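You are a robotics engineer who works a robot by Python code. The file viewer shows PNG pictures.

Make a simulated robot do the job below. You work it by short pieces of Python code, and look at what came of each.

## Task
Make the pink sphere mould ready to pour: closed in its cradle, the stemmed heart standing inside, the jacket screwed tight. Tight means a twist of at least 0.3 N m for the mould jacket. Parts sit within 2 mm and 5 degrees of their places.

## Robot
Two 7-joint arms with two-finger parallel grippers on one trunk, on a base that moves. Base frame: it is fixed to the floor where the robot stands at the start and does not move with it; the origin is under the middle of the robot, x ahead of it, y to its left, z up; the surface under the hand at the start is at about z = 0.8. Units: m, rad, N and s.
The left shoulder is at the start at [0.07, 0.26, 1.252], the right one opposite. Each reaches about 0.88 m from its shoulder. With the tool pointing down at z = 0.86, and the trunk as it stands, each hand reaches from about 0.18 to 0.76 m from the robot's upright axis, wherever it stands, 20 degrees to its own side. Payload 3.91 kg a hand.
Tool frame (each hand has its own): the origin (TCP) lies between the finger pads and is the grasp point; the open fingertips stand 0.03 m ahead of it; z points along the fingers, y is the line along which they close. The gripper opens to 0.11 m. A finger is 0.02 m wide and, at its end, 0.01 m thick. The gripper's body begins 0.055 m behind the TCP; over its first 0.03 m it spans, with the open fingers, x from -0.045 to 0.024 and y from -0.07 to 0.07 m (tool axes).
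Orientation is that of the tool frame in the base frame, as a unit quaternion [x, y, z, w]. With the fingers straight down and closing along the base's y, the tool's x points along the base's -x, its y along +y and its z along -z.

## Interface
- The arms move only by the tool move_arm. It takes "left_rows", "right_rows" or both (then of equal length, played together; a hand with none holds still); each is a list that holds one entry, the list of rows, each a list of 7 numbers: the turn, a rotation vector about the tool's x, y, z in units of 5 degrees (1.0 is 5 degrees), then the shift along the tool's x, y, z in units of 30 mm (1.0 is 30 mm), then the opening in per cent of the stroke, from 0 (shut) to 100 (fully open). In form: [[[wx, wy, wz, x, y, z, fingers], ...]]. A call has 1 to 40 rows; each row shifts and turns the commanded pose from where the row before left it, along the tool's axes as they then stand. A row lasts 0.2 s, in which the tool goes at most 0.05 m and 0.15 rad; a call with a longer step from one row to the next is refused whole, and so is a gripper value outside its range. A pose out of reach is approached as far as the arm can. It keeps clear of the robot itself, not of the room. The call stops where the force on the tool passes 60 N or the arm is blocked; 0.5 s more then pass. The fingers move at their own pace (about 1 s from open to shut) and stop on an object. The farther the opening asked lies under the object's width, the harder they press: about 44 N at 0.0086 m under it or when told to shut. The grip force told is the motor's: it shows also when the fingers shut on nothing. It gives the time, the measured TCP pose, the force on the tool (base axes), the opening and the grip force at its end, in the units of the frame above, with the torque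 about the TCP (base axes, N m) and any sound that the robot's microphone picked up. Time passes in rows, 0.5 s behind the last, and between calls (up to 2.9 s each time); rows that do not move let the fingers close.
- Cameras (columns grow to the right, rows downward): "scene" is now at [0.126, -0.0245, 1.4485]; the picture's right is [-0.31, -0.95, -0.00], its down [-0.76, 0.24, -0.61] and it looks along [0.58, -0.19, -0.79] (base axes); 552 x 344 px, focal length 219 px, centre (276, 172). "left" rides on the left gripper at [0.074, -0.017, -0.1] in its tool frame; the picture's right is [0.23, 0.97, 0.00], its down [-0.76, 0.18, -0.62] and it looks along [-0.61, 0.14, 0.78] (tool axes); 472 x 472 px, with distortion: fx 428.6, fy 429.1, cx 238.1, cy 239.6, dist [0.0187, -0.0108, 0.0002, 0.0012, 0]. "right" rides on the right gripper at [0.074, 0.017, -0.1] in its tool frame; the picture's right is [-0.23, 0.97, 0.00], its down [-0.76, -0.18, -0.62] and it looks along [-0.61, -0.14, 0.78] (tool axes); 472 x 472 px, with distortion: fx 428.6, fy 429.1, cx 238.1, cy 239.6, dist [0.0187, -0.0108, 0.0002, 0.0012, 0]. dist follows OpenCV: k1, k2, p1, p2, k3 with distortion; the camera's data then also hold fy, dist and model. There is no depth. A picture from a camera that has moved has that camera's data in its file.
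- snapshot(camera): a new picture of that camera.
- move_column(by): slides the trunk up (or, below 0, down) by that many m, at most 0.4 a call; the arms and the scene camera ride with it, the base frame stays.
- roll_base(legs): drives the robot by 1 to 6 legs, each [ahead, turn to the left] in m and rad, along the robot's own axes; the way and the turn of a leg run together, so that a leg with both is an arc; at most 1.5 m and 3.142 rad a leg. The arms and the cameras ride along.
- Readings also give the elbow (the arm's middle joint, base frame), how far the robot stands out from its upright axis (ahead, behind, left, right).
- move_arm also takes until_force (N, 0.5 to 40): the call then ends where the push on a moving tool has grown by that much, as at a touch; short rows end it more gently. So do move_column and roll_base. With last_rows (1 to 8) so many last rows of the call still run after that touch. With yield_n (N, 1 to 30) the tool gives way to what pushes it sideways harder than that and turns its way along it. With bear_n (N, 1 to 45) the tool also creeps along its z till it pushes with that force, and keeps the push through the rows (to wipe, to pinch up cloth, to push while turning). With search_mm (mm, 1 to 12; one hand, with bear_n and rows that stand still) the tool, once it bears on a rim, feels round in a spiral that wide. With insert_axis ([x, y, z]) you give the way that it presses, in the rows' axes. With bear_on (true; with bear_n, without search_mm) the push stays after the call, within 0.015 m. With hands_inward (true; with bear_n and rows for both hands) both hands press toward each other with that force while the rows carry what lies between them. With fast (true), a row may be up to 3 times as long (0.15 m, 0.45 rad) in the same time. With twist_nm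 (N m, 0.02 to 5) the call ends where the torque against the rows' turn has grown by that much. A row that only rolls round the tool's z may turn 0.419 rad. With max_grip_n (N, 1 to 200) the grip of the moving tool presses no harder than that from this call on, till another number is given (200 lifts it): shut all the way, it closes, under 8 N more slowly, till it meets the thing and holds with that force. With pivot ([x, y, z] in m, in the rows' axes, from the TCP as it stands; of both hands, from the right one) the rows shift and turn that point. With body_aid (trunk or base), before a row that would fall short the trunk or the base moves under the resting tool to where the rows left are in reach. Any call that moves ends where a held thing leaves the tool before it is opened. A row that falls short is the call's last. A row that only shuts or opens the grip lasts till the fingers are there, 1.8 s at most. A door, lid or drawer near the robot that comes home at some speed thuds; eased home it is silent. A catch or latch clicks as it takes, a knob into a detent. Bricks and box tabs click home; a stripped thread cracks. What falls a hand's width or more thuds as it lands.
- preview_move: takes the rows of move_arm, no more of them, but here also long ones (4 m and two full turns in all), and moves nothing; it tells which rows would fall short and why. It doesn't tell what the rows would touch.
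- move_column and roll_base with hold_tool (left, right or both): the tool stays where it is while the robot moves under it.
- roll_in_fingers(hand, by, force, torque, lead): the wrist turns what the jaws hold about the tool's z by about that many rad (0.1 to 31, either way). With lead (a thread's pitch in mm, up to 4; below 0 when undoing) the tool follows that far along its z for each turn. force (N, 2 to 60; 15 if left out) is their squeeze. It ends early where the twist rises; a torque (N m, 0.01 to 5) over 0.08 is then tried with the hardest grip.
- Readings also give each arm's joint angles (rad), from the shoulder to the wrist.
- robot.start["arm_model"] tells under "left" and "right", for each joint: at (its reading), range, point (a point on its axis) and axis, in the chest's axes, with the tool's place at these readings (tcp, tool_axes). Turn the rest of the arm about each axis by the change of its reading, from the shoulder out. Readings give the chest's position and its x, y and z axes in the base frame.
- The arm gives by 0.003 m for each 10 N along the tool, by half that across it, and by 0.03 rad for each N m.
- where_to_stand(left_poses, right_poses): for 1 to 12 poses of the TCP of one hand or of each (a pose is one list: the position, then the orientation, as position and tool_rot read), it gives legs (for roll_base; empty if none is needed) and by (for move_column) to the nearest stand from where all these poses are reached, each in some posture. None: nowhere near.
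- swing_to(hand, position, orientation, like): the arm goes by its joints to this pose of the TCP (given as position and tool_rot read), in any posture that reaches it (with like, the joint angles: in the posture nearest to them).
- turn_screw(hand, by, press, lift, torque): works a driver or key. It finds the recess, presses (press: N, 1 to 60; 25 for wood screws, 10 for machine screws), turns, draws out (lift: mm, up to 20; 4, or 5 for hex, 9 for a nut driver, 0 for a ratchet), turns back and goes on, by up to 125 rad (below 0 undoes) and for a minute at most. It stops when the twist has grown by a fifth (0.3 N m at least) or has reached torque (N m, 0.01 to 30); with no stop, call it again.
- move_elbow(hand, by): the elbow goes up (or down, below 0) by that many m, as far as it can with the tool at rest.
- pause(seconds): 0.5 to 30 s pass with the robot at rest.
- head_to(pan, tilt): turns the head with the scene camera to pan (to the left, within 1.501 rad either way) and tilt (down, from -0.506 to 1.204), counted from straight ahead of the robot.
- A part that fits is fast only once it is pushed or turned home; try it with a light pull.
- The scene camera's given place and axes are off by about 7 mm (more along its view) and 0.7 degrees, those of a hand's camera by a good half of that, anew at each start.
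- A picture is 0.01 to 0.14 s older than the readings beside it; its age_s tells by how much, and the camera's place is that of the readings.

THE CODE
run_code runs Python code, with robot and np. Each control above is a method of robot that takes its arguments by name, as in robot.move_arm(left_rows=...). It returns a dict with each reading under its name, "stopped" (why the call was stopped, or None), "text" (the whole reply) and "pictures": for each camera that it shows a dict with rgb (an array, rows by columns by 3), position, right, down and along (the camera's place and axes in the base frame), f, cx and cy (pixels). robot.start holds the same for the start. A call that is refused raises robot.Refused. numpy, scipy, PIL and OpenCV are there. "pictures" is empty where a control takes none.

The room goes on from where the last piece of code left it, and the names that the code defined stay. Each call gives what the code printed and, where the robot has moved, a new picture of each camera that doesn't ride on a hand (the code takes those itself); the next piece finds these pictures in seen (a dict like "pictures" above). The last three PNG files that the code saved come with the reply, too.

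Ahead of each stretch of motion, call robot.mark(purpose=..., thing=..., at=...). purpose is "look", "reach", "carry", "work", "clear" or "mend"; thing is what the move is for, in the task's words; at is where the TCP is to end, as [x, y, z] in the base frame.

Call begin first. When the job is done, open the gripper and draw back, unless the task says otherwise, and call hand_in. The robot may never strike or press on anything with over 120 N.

Request:
begin()

```text
The code runs in /workdir/runs/start0.
clock: 0.0
left_position: [0.3849, 0.0452, 1.0939]
left_tool_rot: [-0.001, 1.0, 0.0, 0.0]
left_ft_force: [0.4, -0.5, 0.3]
left_moment: [0.04, 0.0, -0.04]
left_finger_gap: 0.1101
left_finger_force: 0.0
left_joint angles: [1.943, 0.134, -1.604, 2.136, -1.382, 0.318, -2.688]
left_elbow: [0.4257, 0.2824, 1.3874]
right_position: [0.49, -0.3258, 1.0841]
right_tool_rot: [0.0, 1.0, 0.0, -0.001]
right_ft_force: [0.6, 0.2, 1.1]
right_moment: [-0.04, 0.0, -0.03]
right_finger_gap: 0.1099
right_finger_force: 0.0
right_joint angles: [2.007, 0.787, -1.888, 1.939, -1.459, 0.283, 2.691]
right_elbow: [0.3333, -0.5073, 1.366]
trunk travel left (down, up): [-0.762, 0.178]
robot x, y, heading: [0.0007, -0.0041, 0.001]
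stands out: [0.54, 0.284, 0.347, 0.582]
chest position: [0.0003, -0.001, 1.2517]
chest axes: [[1.0, 0.0, -0.0002], [0.0, 1.0, 0.0001], [0.0002, -0.0001, 1.0]]
head pan, tilt: [-0.311, 0.916]
at 0 s; pictures: scene
```

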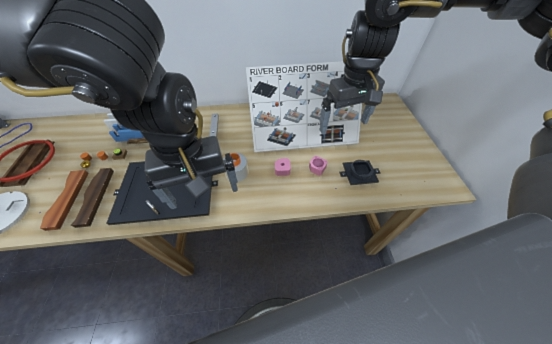

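```python
from PIL import Image
import cv2
print(robot.start.keys())
print(robot.start['text'] if 'text' in robot.start else '')
def save(p,name,scale=1,crop=None):
    im=Image.fromarray(np.asarray(p['rgb']).astype(np.uint8))
    if crop: im=im.crop(crop)
    if scale!=1: im=im.resize((int(im.width*scale),int(im.height*scale)),Image.BICUBIC)
    im.save(name)
S0=robot.snapshot(camera='scene'); L0=robot.snapshot(camera='left'); R0=robot.snapshot(camera='right')
print(S0.keys(), S0['pictures'].keys())
s0=S0['pictures']['scene'];l0=L0['pictures']['left'];r0=R0['pictures']['right']
print({k:v for k,v in s0.items() if k!='rgb'})
print({k:v for k,v in l0.items() if k!='rgb'})
print({k:v for k,v in r0.items() if k!='rgb'})
save(s0,'s.png',4,(180,40,430,240));save(l0,'l.png',2);save(r0,'r.png',2)
print(robot.start['arm_model'])
```

```text
dict_keys(['stopped', 'text', 'clock', 'left_position', 'left_tool_rot', 'left_ft_force', 'left_moment', 'left_finger_gap', 'left_finger_force', 'left_joint angles', 'left_elbow', 'right_position', 'right_tool_rot', 'right_ft_force', 'right_moment', 'right_finger_gap', 'right_finger_force', 'right_joint angles', 'right_elbow', 'trunk travel left (down, up)', 'robot x, y, heading', 'stands out', 'chest position', 'chest axes', 'head pan, tilt', 'pictures', 'arm_model'])
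clock: 0.0
left_position: [0.3849, 0.0452, 1.0939]
left_tool_rot: [-0.001, 1.0, 0.0, 0.0]
left_ft_force: [0.4, -0.5, 0.3]
left_moment: [0.04, 0.0, -0.04]
left_finger_gap: 0.1101
left_finger_force: 0.0
left_joint angles: [1.943, 0.134, -1.604, 2.136, -1.382, 0.318, -2.688]
left_elbow: [0.4257, 0.2824, 1.3874]
right_position: [0.49, -0.3258, 1.0841]
right_tool_rot: [0.0, 1.0, 0.0, -0.001]
right_ft_force: [0.6, 0.2, 1.1]
right_moment: [-0.04, 0.0, -0.03]
right_finger_gap: 0.1099
right_finger_force: 0.0
right_joint angles: [2.007, 0.787, -1.888, 1.939, -1.459, 0.283, 2.691]
right_elbow: [0.3333, -0.5073, 1.366]
trunk travel left (down, up): [-0.762, 0.178]
robot x, y, heading: [0.0007, -0.0041, 0.001]
stands out: [0.54, 0.284, 0.347, 0.582]
chest position: [0.0003, -0.001, 1.2517]
chest axes: [[1.0, 0.0, -0.0002], [0.0, 1.0, 0.0001], [0.0002, -0.0001, 1.0]]
head pan, tilt: [-0.311, 0.916]
dict_keys(['stopped', 'text', 'taken', 'pictures']) dict_keys(['scene'])
{'position': array([ 0.126 , -0.0245,  1.4485]), 'right': array([-3.055e-01, -9.522e-01, -1.000e-04]), 'down': array([-0.7558,  0.2425, -0.6083]), 'along': array([ 0.5792, -0.1857, -0.7937]), 'f': 219.2, 'cx': 276.0, 'cy': 172.0, 'age_s': 0.014}
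{'position': array([0.3109, 0.0296, 1.1939]), 'right': array([-2.283e-01,  9.736e-01,  7.000e-04]), 'down': array([0.7618, 0.1782, 0.6228]), 'along': array([ 0.6063,  0.1427, -0.7824]), 'f': 428.6, 'cx': 238.1, 'cy': 239.6, 'fy': 429.1, 'dist': array([ 0.0187, -0.0108,  0.0002,  0.0012,  0.    ]), 'model': 'radial', 'age_s': 0.034}
{'position': array([ 0.4138, -0.3087,  1.1838]), 'right': array([2.282e-01, 9.737e-01, 5.000e-04]), 'down': array([ 0.762 , -0.179 ,  0.6224]), 'along': array([ 0.6061, -0.1417, -0.7827]), 'f': 428.6, 'cx': 238.1, 'cy': 239.6, 'fy': 429.1, 'dist': array([ 0.0187, -0.0108,  0.0002,  0.0012,  0.    ]), 'model': 'radial', 'age_s': 0.036}
{'left': {'at': [1.94185, 0.13491, -1.60431, 2.13593, -1.383, 0.31852, -2.68693], 'range': [[-1.15192, 2.96706], [-0.40143, 2.56563], [-2.56563, 2.56563], [0.03491, 2.51327], [-1.46608, 1.46608], [-2.00713, 2.00713], [-3.00197, 3.00197]], 'point': [[0.0698, 0.188, 0.0001], [0.0698, 0.2603, 0.0], [0.1746, 0.2756, 0.0409], [0.4235, 0.2805, 0.1366], [0.3621, 0.0568, 0.1051], [0.3839, 0.0461, 0.0315], [0.3839, 0.0461, -0.0235]], 'axis': [[0.0, -1.0, 0.0001], [-0.3628, 0.0001, 0.9319], [-0.9234, -0.1345, -0.3595], [0.3584, 0.033, -0.933], [-0.8534, 0.4167, -0.3131], [0.4387, 0.8986, 0.0001], [0.0, -0.0002, 1.0]], 'slides': [False, False, False, False, False, False, False], 'tcp': [0.3839, 0.0462, -0.1585], 'tool_axes': [[-1.0, -0.0005, 0.0], [-0.0005, 1.0, 0.0002], [0.0, 0.0002, -1.0]]}, 'right': {'at': [2.00643, 0.78645, -1.88845, 1.93924, -1.45997, 0.28222, 2.69095], 'range': [[-1.15192, 2.96706], [-0.40143, 2.56563], [-2.56563, 2.56563], [0.03491, 2.51327], [-1.46608, 1.46608], [-2.00713, 2.00713], [-3.00197, 3.00197]], 'point': [[0.0698, -0.1876, 0.0001], [0.0698, -0.26, 0.0001], [0.1425, -0.3403, 0.034], [0.3351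, -0.507, 0.113], [0.4689, -0.3155, 0.0969], [0.4883, -0.325, 0.0224], [0.4883, -0.325, -0.0326]], 'axis': [[0.0, -1.0, 0.0001], [0.4222, -0.0001, -0.9065], [0.6403, -0.7078, 0.2983], [-0.2007, 0.2207, 0.9545], [0.8644, -0.4186, 0.2786], [0.436, 0.9, -0.0006], [-0.0001, -0.0006, -1.0]], 'slides': [False, False, False, False, False, False, False], 'tcp': [0.4883, -0.3251, -0.1676], 'tool_axes': [[-1.0, 0.0004, 0.0001], [0.0004, 1.0, -0.0006], [-0.0001, -0.0006, -1.0]]}}
at 0 s; pictures: s.png, l.png, r.png
```

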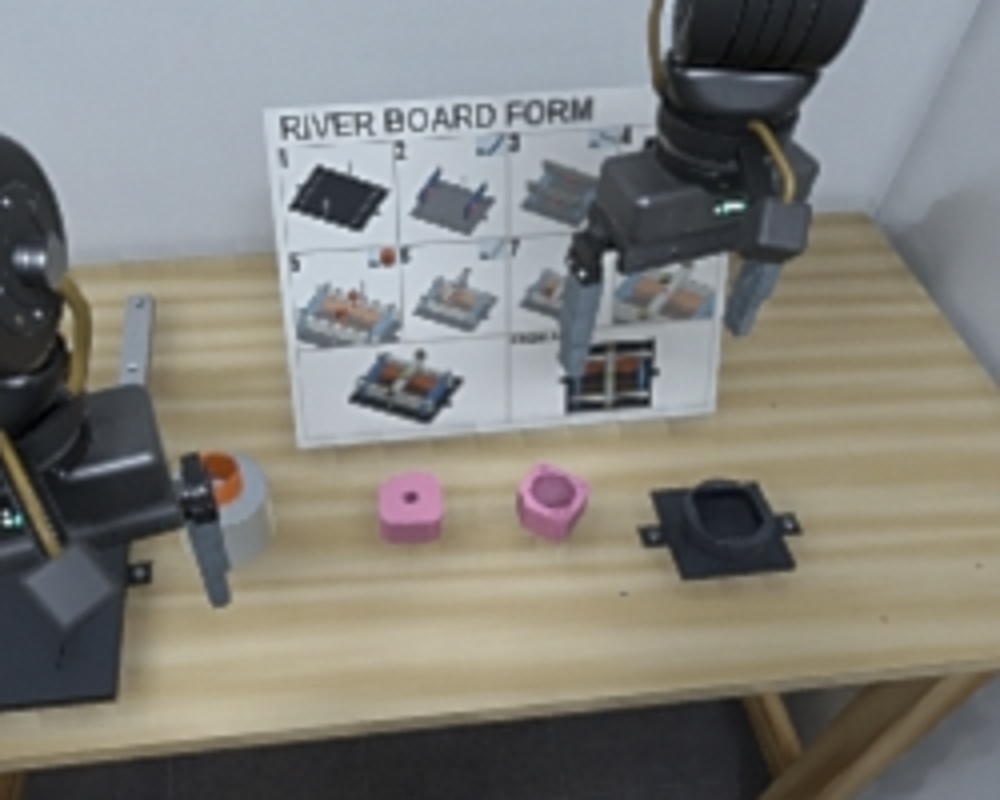

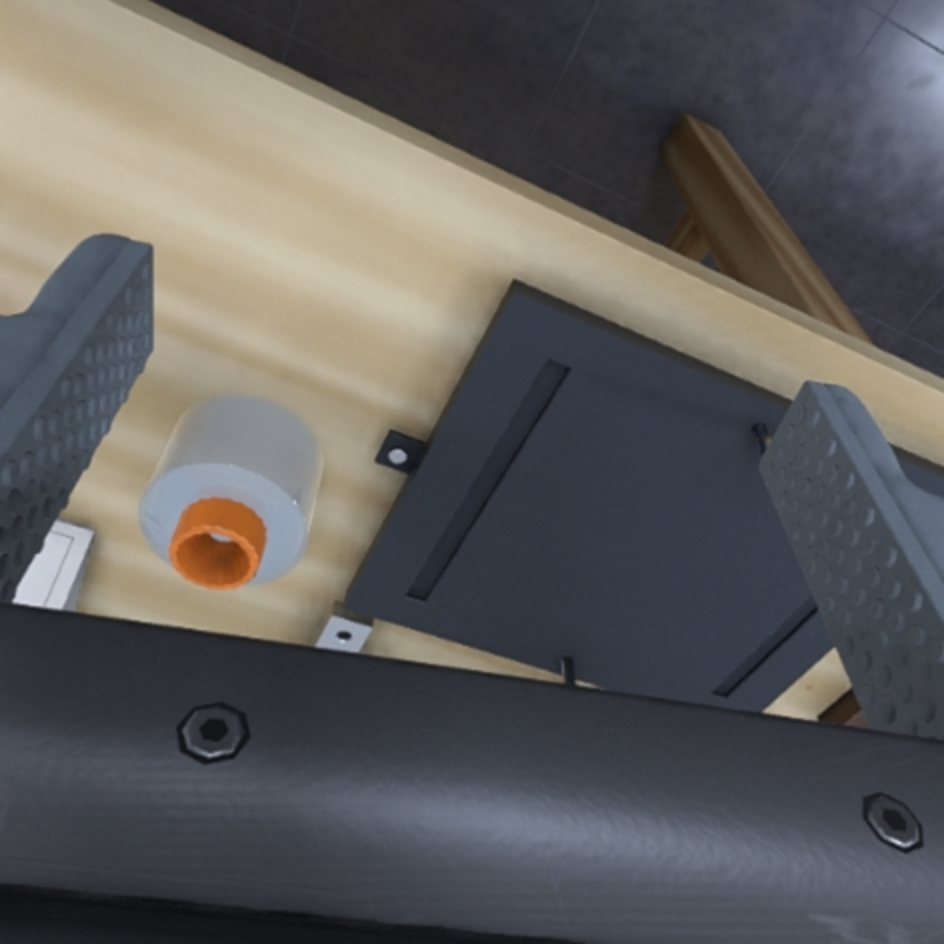

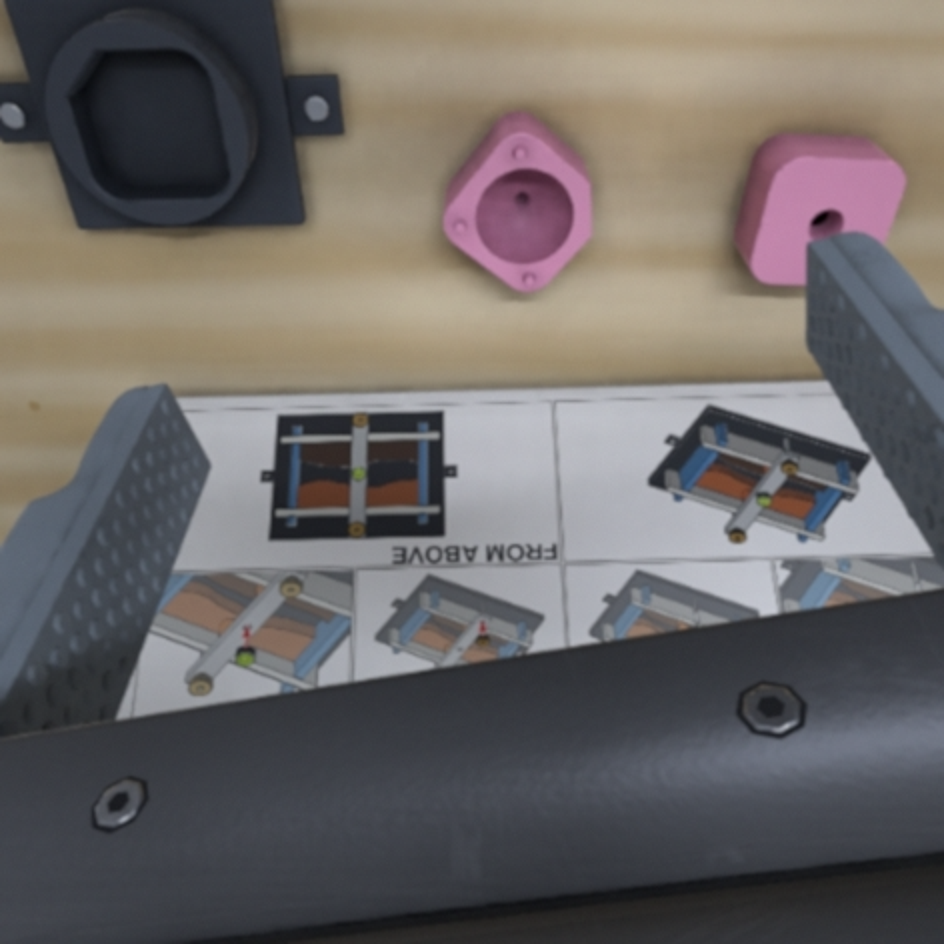

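```python
save(s0,'s.png',4,(0,80,260,260));save(r0,'r.png',4,(0,0,236,170));save(r0,'r2.png',4,(200,20,472,190))
```

```text
at 0 s; pictures: s.png, r.png, r2.png
```

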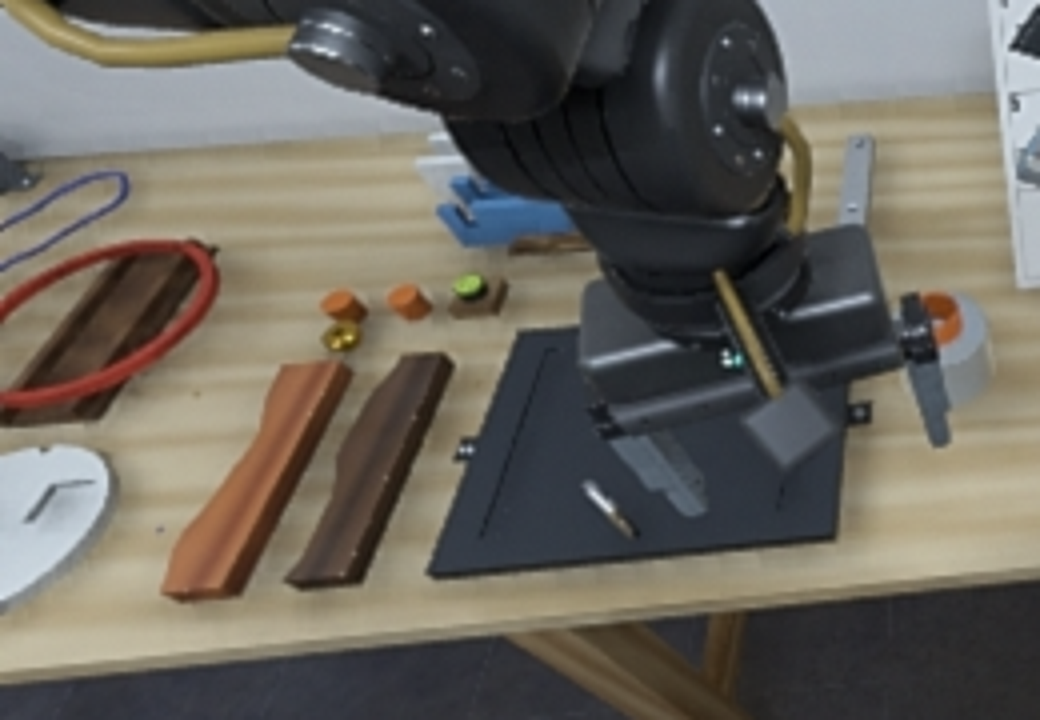

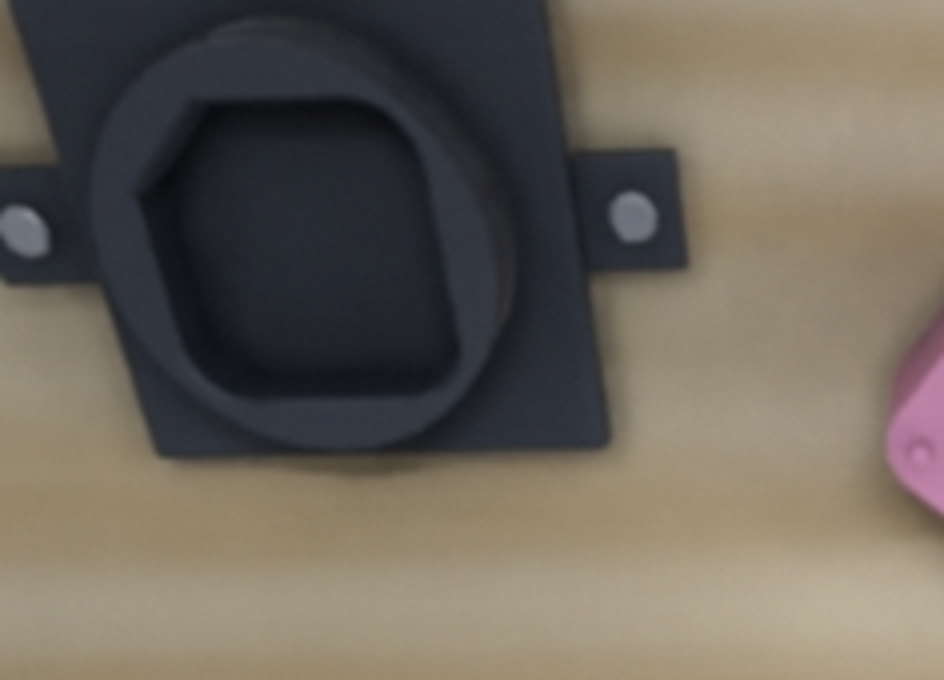

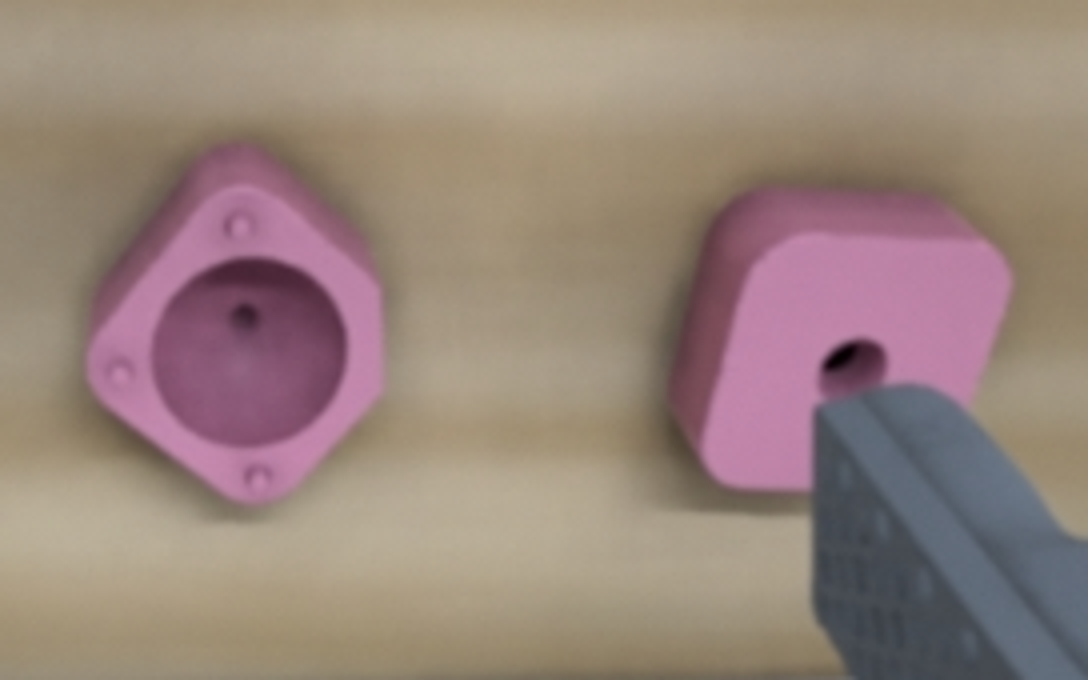

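```python
from scipy.spatial.transform import Rotation as Rot
def camR(p):
    M=np.array([p['right'],p['down'],p['along']],float)
    u,s,vt=np.linalg.svd(M); return u@vt
def proj(p,P):
    P=np.atleast_2d(np.array(P,float))
    c=(P-p['position'])@camR(p).T
    x=c[:,0]/c[:,2];y=c[:,1]/c[:,2]
    if 'dist' in p:
        k1,k2,p1,p2,k3=p['dist'];r2=x*x+y*y
        r2c=np.minimum(r2,1.5)
        f=1+k1*r2c+k2*r2c*r2c
        x,y=x*f+2*p1*x*y+p2*(r2c+2*x*x), y*f+p1*(r2c+2*y*y)+2*p2*x*y
    uv=np.stack([p['cx']+p['f']*x,p['cy']+p.get('fy',p['f'])*y],1)
    uv[c[:,2]<=0]=-1e4
    return uv
def ray(p,uv):
    uv=np.atleast_2d(np.array(uv,float))
    K=np.array([[p['f'],0,p['cx']],[0,p.get('fy',p['f']),p['cy']],[0,0,1]])
    n=cv2.undistortPoints(uv.reshape(-1,1,2),K,np.array(p.get('dist',np.zeros(5)),float)).reshape(-1,2)
    d=np.c_[n,np.ones(len(n))]@camR(p)
    return d/np.linalg.norm(d,axis=1,keepdims=True)
def onz(p,uv,z):
    d=ray(p,uv);t=(z-p['position'][2])/d[:,2]
    return p['position']+d*t[:,None]
def ortho(p,z,x0,x1,y0,y1,res):
    # image up = +x, image left = +y
    xs=np.arange(x1,x0,-res);ys=np.arange(y1,y0,-res)
    X,Y=np.meshgrid(xs,ys,indexing='ij')
    uv=proj(p,np.c_[X.ravel(),Y.ravel(),np.full(X.size,z)]).astype(np.float32)
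    return cv2.remap(np.asarray(p['rgb']).astype(np.uint8),uv[:,0].reshape(X.shape),uv[:,1].reshape(X.shape),cv2.INTER_CUBIC)
def tri(ps,uvs):
    A=np.zeros((3,3));b=np.zeros(3);ds=[]
    for p,uv in zip(ps,uvs):
        d=ray(p,uv)[0];M=np.eye(3)-np.outer(d,d);A+=M;b+=M@p['position'];ds.append(M)
    P=np.linalg.solve(A,b)
    return P,[np.linalg.norm(M@(P-p['position'])) for M,p in zip(ds,ps)]
ims=[ortho(p,0.8,0.25,0.95,-0.7,0.7,0.00125) for p in (s0,l0,r0)]
Image.fromarray(ims[0]).save('s.png');Image.fromarray(np.maximum(ims[1],ims[2])).save('l.png')
# bolts of cradle
print(tri([s0,r0],[(180+654/4,40+535/4),(316/2,108/2)]))
print(tri([s0,r0],[(180+787/4,40+523/4),(12/2,115/2)]))
print('upper hole',tri([s0,r0],[(180+410/4,40+497/4),(200+853/4,20+372/4)]))
print('lower centre',tri([s0,r0],[(180+552/4,40+491/4),(200+250/4,20+352/4)]))
print('bolt',tri([s0,l0],[(180+140/4,40+573/4),(398/2,456/2)]))
print('spout',tri([s0,l0],[(180+215/4,40+468/4),(214/2,559/2)]))
```

```text
(array([ 0.49125194, -0.38900074,  0.83899439]), [np.float64(0.0006086999837763245), np.float64(0.000608699983776254)])
(array([ 0.46603501, -0.50261599,  0.84243371]), [np.float64(0.0009029044579540609), np.float64(0.0009029044579539592)])
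upper hole (array([ 0.58494661, -0.19900552,  0.8468907 ]), [np.float64(0.005170833067945173), np.float64(0.005170833067945094)])
lower centre (array([ 0.54660733, -0.31704705,  0.85812801]), [np.float64(0.004159493910910635), np.float64(0.004159493910910585)])
bolt (array([0.71385318, 0.06202171, 0.66800854]), [np.float64(0.003111914636741581), np.float64(0.003111914636741478)])
spout (array([ 0.70131726, -0.04132113,  0.81803179]), [np.float64(0.002441578967359969), np.float64(0.0024415789673601462)])
at 0 s; pictures: s.png, l.png
```

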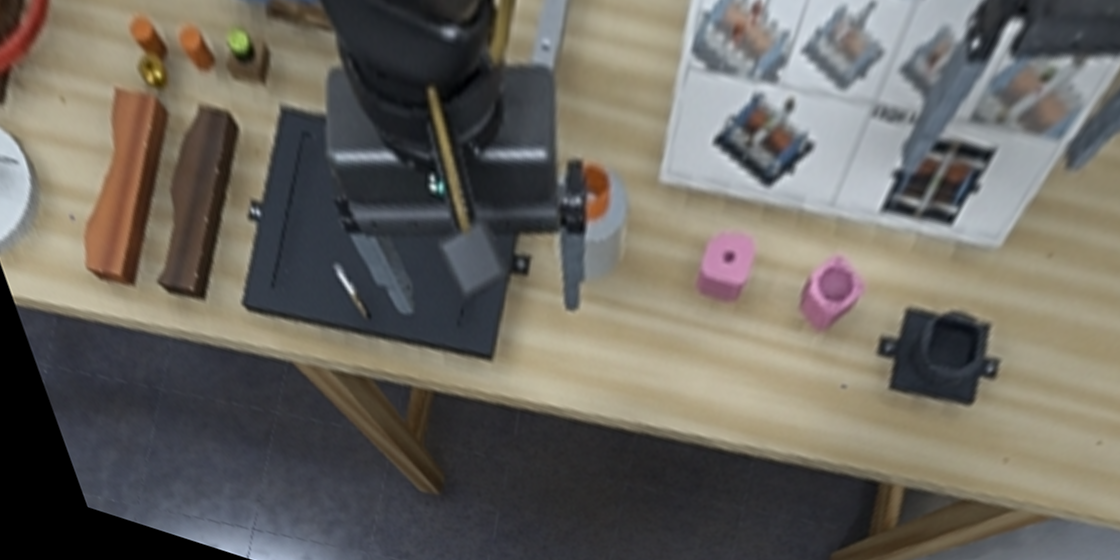

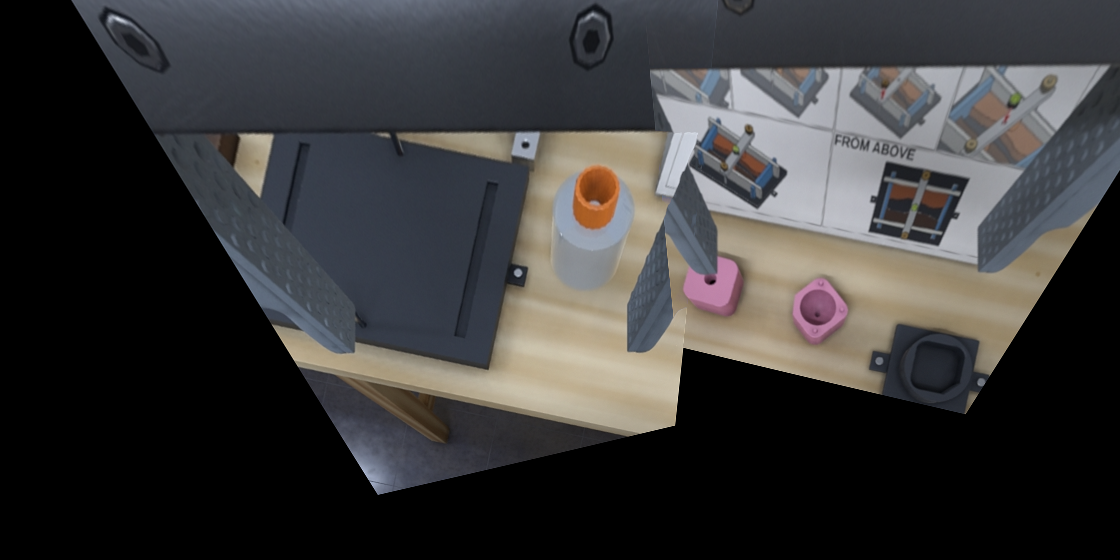

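```python
def avg(cam,n=6):
    ps=[robot.snapshot(camera=cam)['pictures'][cam] for i in range(n)]
    p=dict(ps[-1]);p['rgb']=np.clip(np.mean([np.asarray(q['rgb'],float) for q in ps],0)+.5,0,255).astype(np.uint8);return p
s0=avg('scene');l0=avg('left');r0=avg('right')
save(s0,'s.png',2.5);save(s0,'s2.png',9,(60,100,180,190));save(l0,'l.png',5,(0,170,220,340))
```

```text
at 0 s; pictures: s.png, s2.png, l.png
```

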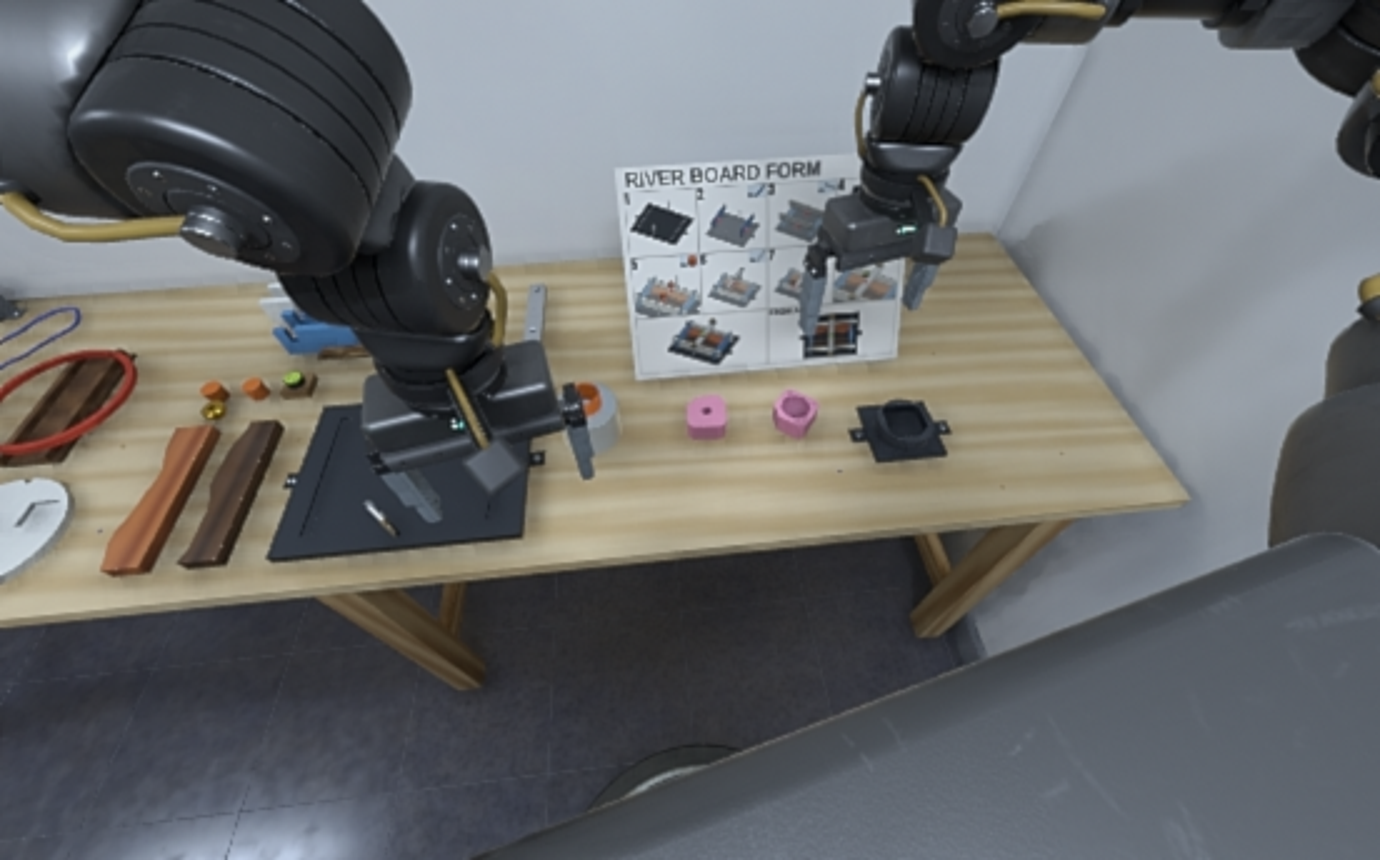

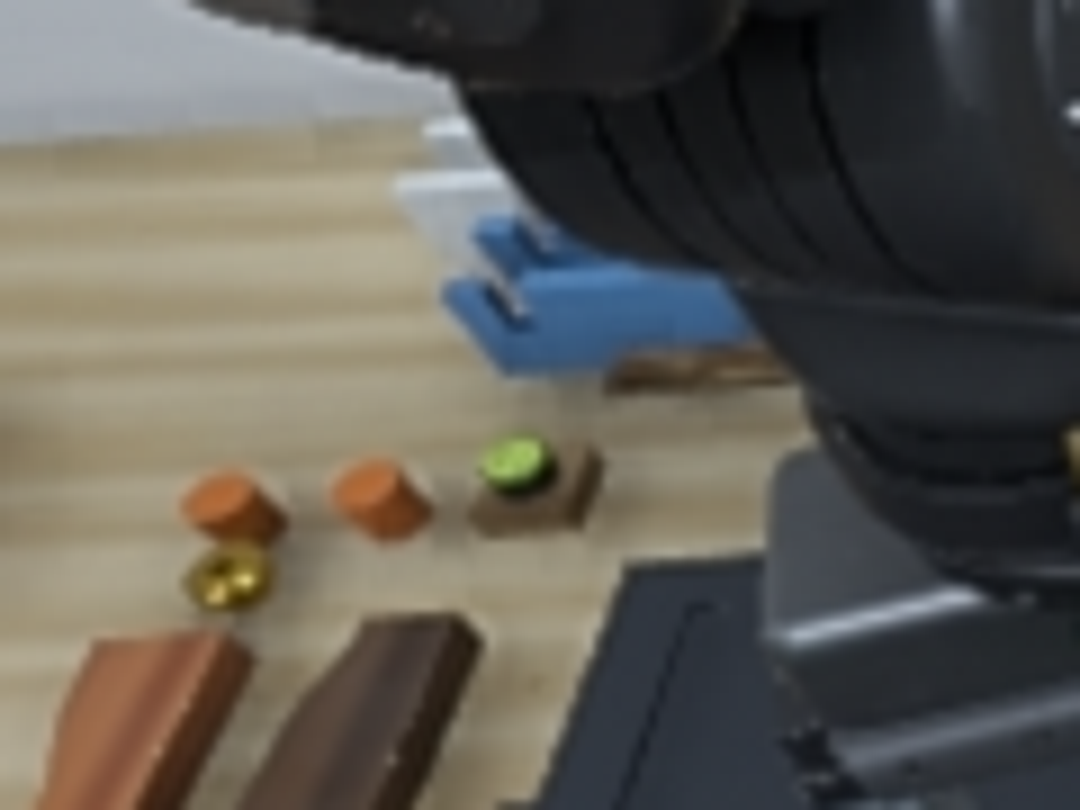

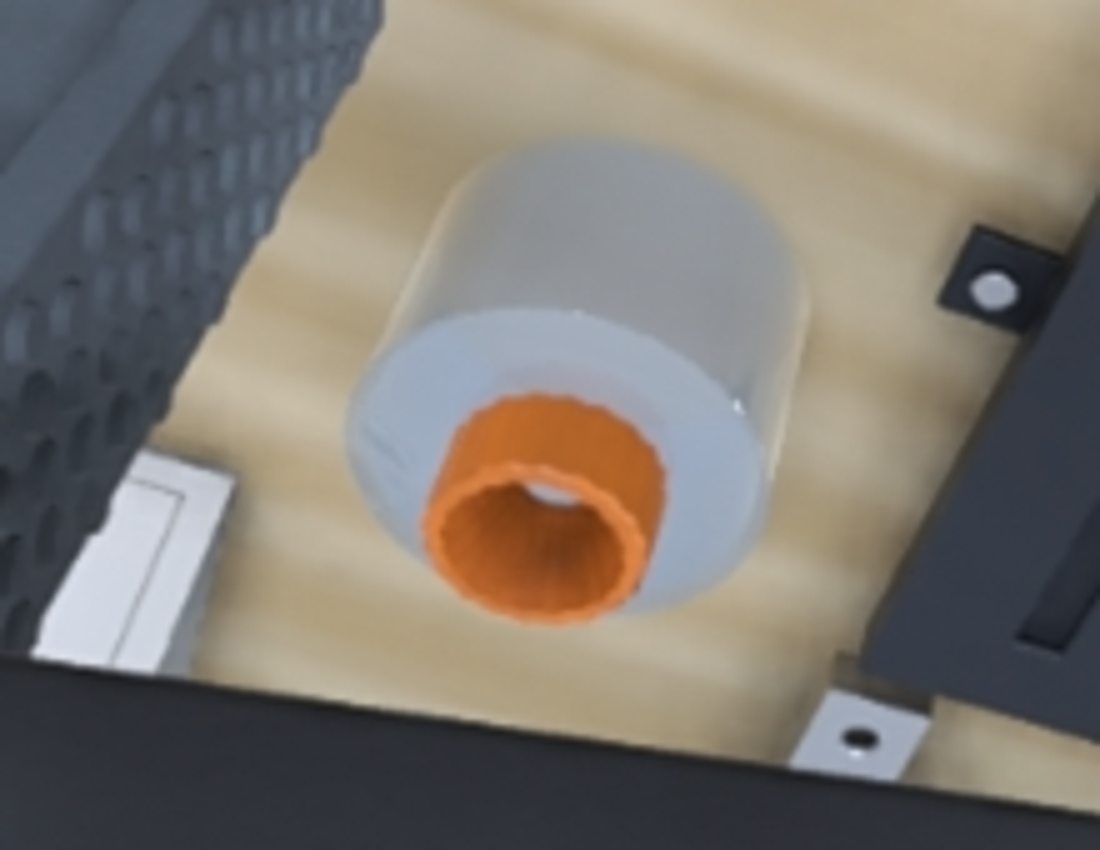

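```python
robot.mark(purpose="look",thing="stemmed heart",at=list(robot.start['left_position']))
r=robot.head_to(pan=0.55,tilt=0.75)
print(r['text'])
s1=avg('scene');save(s1,'s.png',2.5)
```

```text
clock: 1.6
left_position: [0.3849, 0.0452, 1.0939]
left_tool_rot: [-0.001, 1.0, 0.0, 0.0]
left_ft_force: [0.2, 0.9, -0.3]
left_moment: [-0.02, -0.02, 0.01]
left_finger_gap: 0.1101
left_finger_force: 0.1
left_joint angles: [1.943, 0.134, -1.604, 2.136, -1.382, 0.318, -2.686]
left_elbow: [0.4257, 0.2824, 1.3874]
right_position: [0.4901, -0.3258, 1.0841]
right_tool_rot: [0.0, 1.0, 0.0, -0.001]
right_ft_force: [0.0, 0.2, 0.4]
right_moment: [0.0, 0.0, -0.02]
right_finger_gap: 0.1099
right_finger_force: 0.0
right_joint angles: [2.007, 0.787, -1.888, 1.939, -1.459, 0.283, 2.691]
right_elbow: [0.3333, -0.5073, 1.366]
trunk travel left (down, up): [-0.762, 0.178]
robot x, y, heading: [0.0007, -0.0041, 0.001]
stands out: [0.54, 0.284, 0.347, 0.582]
chest position: [0.0003, -0.001, 1.2517]
chest axes: [[1.0, 0.0, -0.0002], [0.0, 1.0, 0.0001], [0.0002, -0.0001, 1.0]]
head pan, tilt: [0.55, 0.75]
at 2 s; pictures: scene, s.png
```

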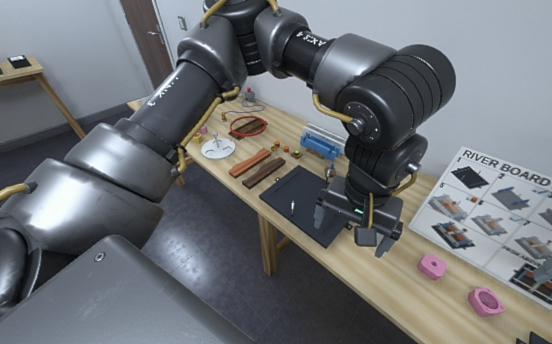

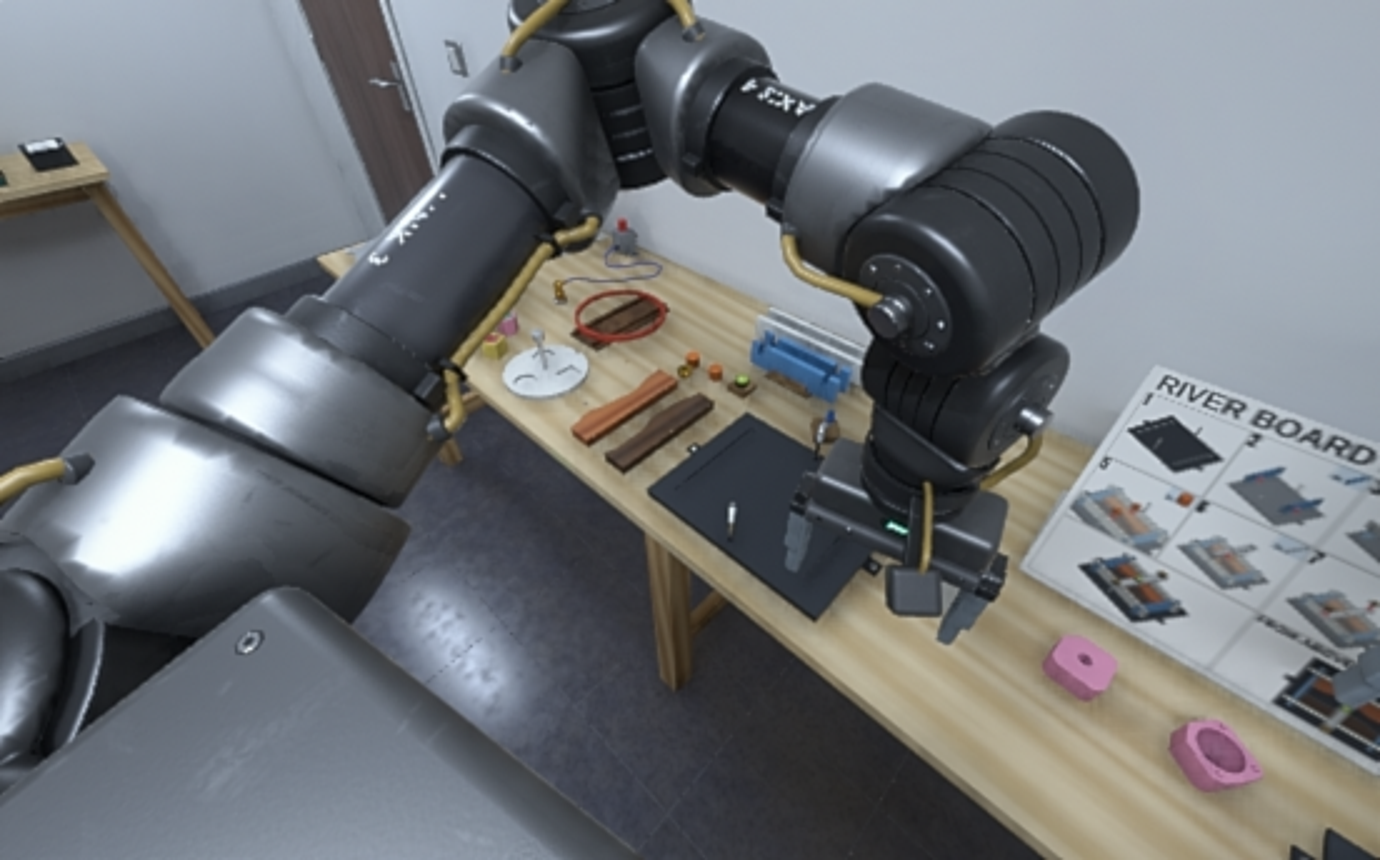

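```python
save(s1,'s.png',12,(290,130,370,200));save(s1,'s2.png',9,(170,80,290,170))
print({k:v for k,v in s1.items() if k!='rgb'})
print(onz(s1,[(825/2.5,432/2.5),(495/2.5,350/2.5),(510/2.5,330/2.5),(740/2.5,388/2.5)],0.81))
```

```text
{'position': array([0.1259, 0.0463, 1.4625]), 'right': array([ 5.229e-01, -8.524e-01, -2.000e-04]), 'down': array([-0.5819, -0.3568, -0.7308]), 'along': array([ 0.6229,  0.3823, -0.6826]), 'f': 219.2, 'cx': 276.0, 'cy': 172.0, 'age_s': 0.024}
[[0.83959286 0.20909641 0.81      ]
 [0.71713008 0.88220934 0.81      ]
 [0.78808114 0.91055037 0.81      ]
 [0.8706572  0.39186568 0.81      ]]
at 2 s; pictures: s.png, s2.png
```

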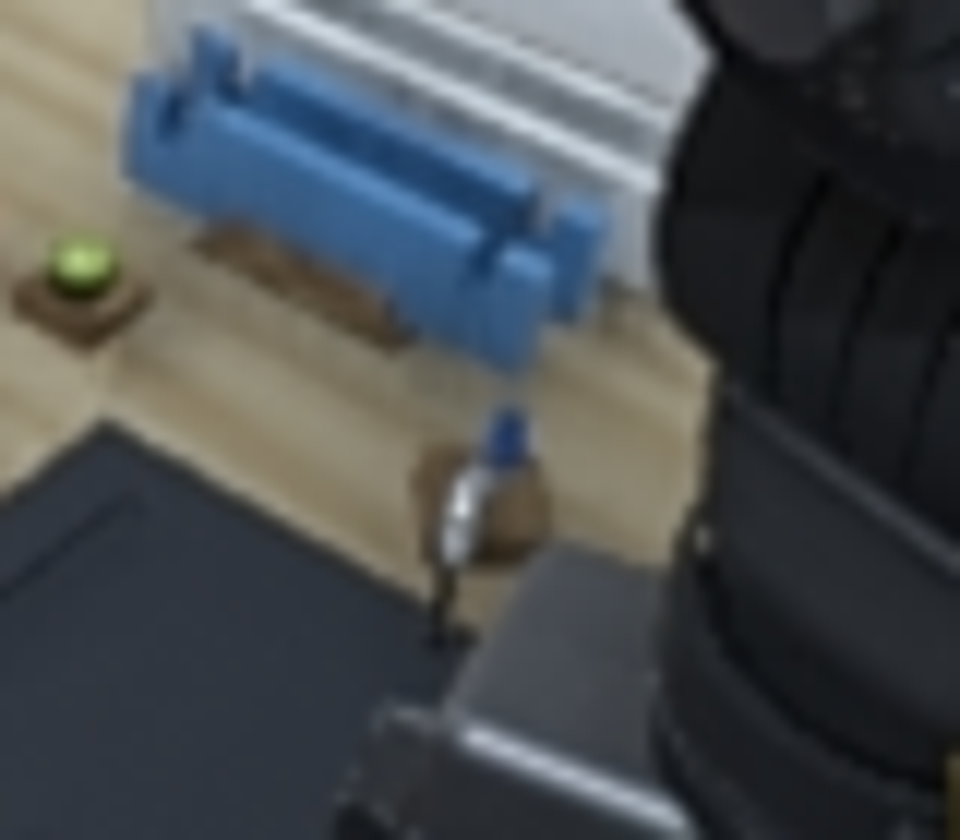

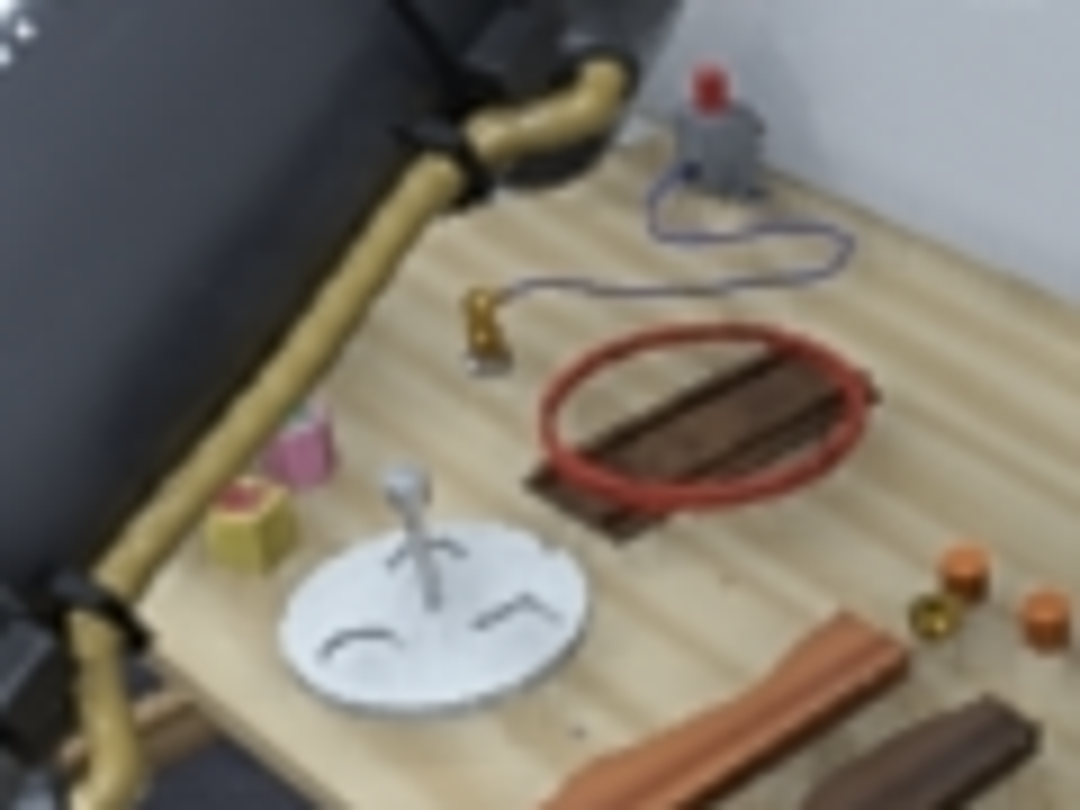

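```python
R_DOWN=Rot.from_quat([0,1,0,0])
def Rz(deg): return Rot.from_euler('z',deg,degrees=True)
def qd(yaw): return (Rz(yaw)*R_DOWN)
def pose(x,y,z,yaw): return [x,y,z]+[float(v) for v in qd(yaw).as_quat()]
print('legs',onz(s0,[(186,274),(372,253)],0))
print('table corners',onz(s0,[(475,199),(396,93),(0,249),(230,226)],0.8))
print('wall foot',onz(s0,[(384,255),(388,263)],0))
print('card bottom',onz(s0,[(254,151.5),(358.5,143)],0.8))
print('card top', tri([s0,s1],[(246,67.5),(1157/2.5,366/2.5)]))
print('stud', tri([s0,s1],[(367/2.5,502/2.5),(732/2.5,503/2.5)]), onz(s0,[(395/2.5,533/2.5)],0.81))
for ly in (0,-40,40):
    w=robot.where_to_stand(left_poses=[pose(.84,.21,.87,ly),pose(.84,.21,1.0,ly),pose(.5,-.47,.87,ly-50),pose(.5,-.47,1.0,ly-50)],
      right_poses=[pose(.555,-.32,.85,33),pose(.585,-.19,.85,-10),pose(.5,-.47,.86,168),pose(.5,-.47,.88,78),pose(.63,-.03,.9,0),pose(.63,-.03,1.0,0)])
    print(w)
```

```text
legs [[ 0.60082977  0.40340324  0.        ]
 [ 0.36230888 -0.75424579  0.        ]]
table corners [[ 0.28187566 -0.78614187  0.8       ]
 [ 0.89844876 -0.92114249  0.8       ]
 [ 0.57561604  0.68267104  0.8       ]
 [ 0.44019153  0.02624818  0.8       ]]
wall foot [[ 0.32762088 -0.82088766  0.        ]
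 [ 0.27744    -0.81579102  0.        ]]
card bottom [[ 0.7249773  -0.12381526  0.8       ]
 [ 0.63899005 -0.54835498  0.8       ]]
card top (array([ 0.897397  , -0.15902524,  1.05473218]), [np.float64(0.0019719288595531994), np.float64(0.0019719288595530225)])
stud (array([0.59460869, 0.26318817, 0.83312583]), [np.float64(0.0029616161995901155), np.float64(0.0029616161995900795)]) [[0.54904827 0.23739936 0.81      ]]
{'stopped': None, 'text': 'legs: None\nby: None', 'legs': None, 'by': None, 'pictures': {}}
{'stopped': None, 'text': 'legs: None\nby: None', 'legs': None, 'by': None, 'pictures': {}}
{'stopped': None, 'text': 'legs: None\nby: None', 'legs': None, 'by': None, 'pictures': {}}
at 2 s; pictures: scene
```

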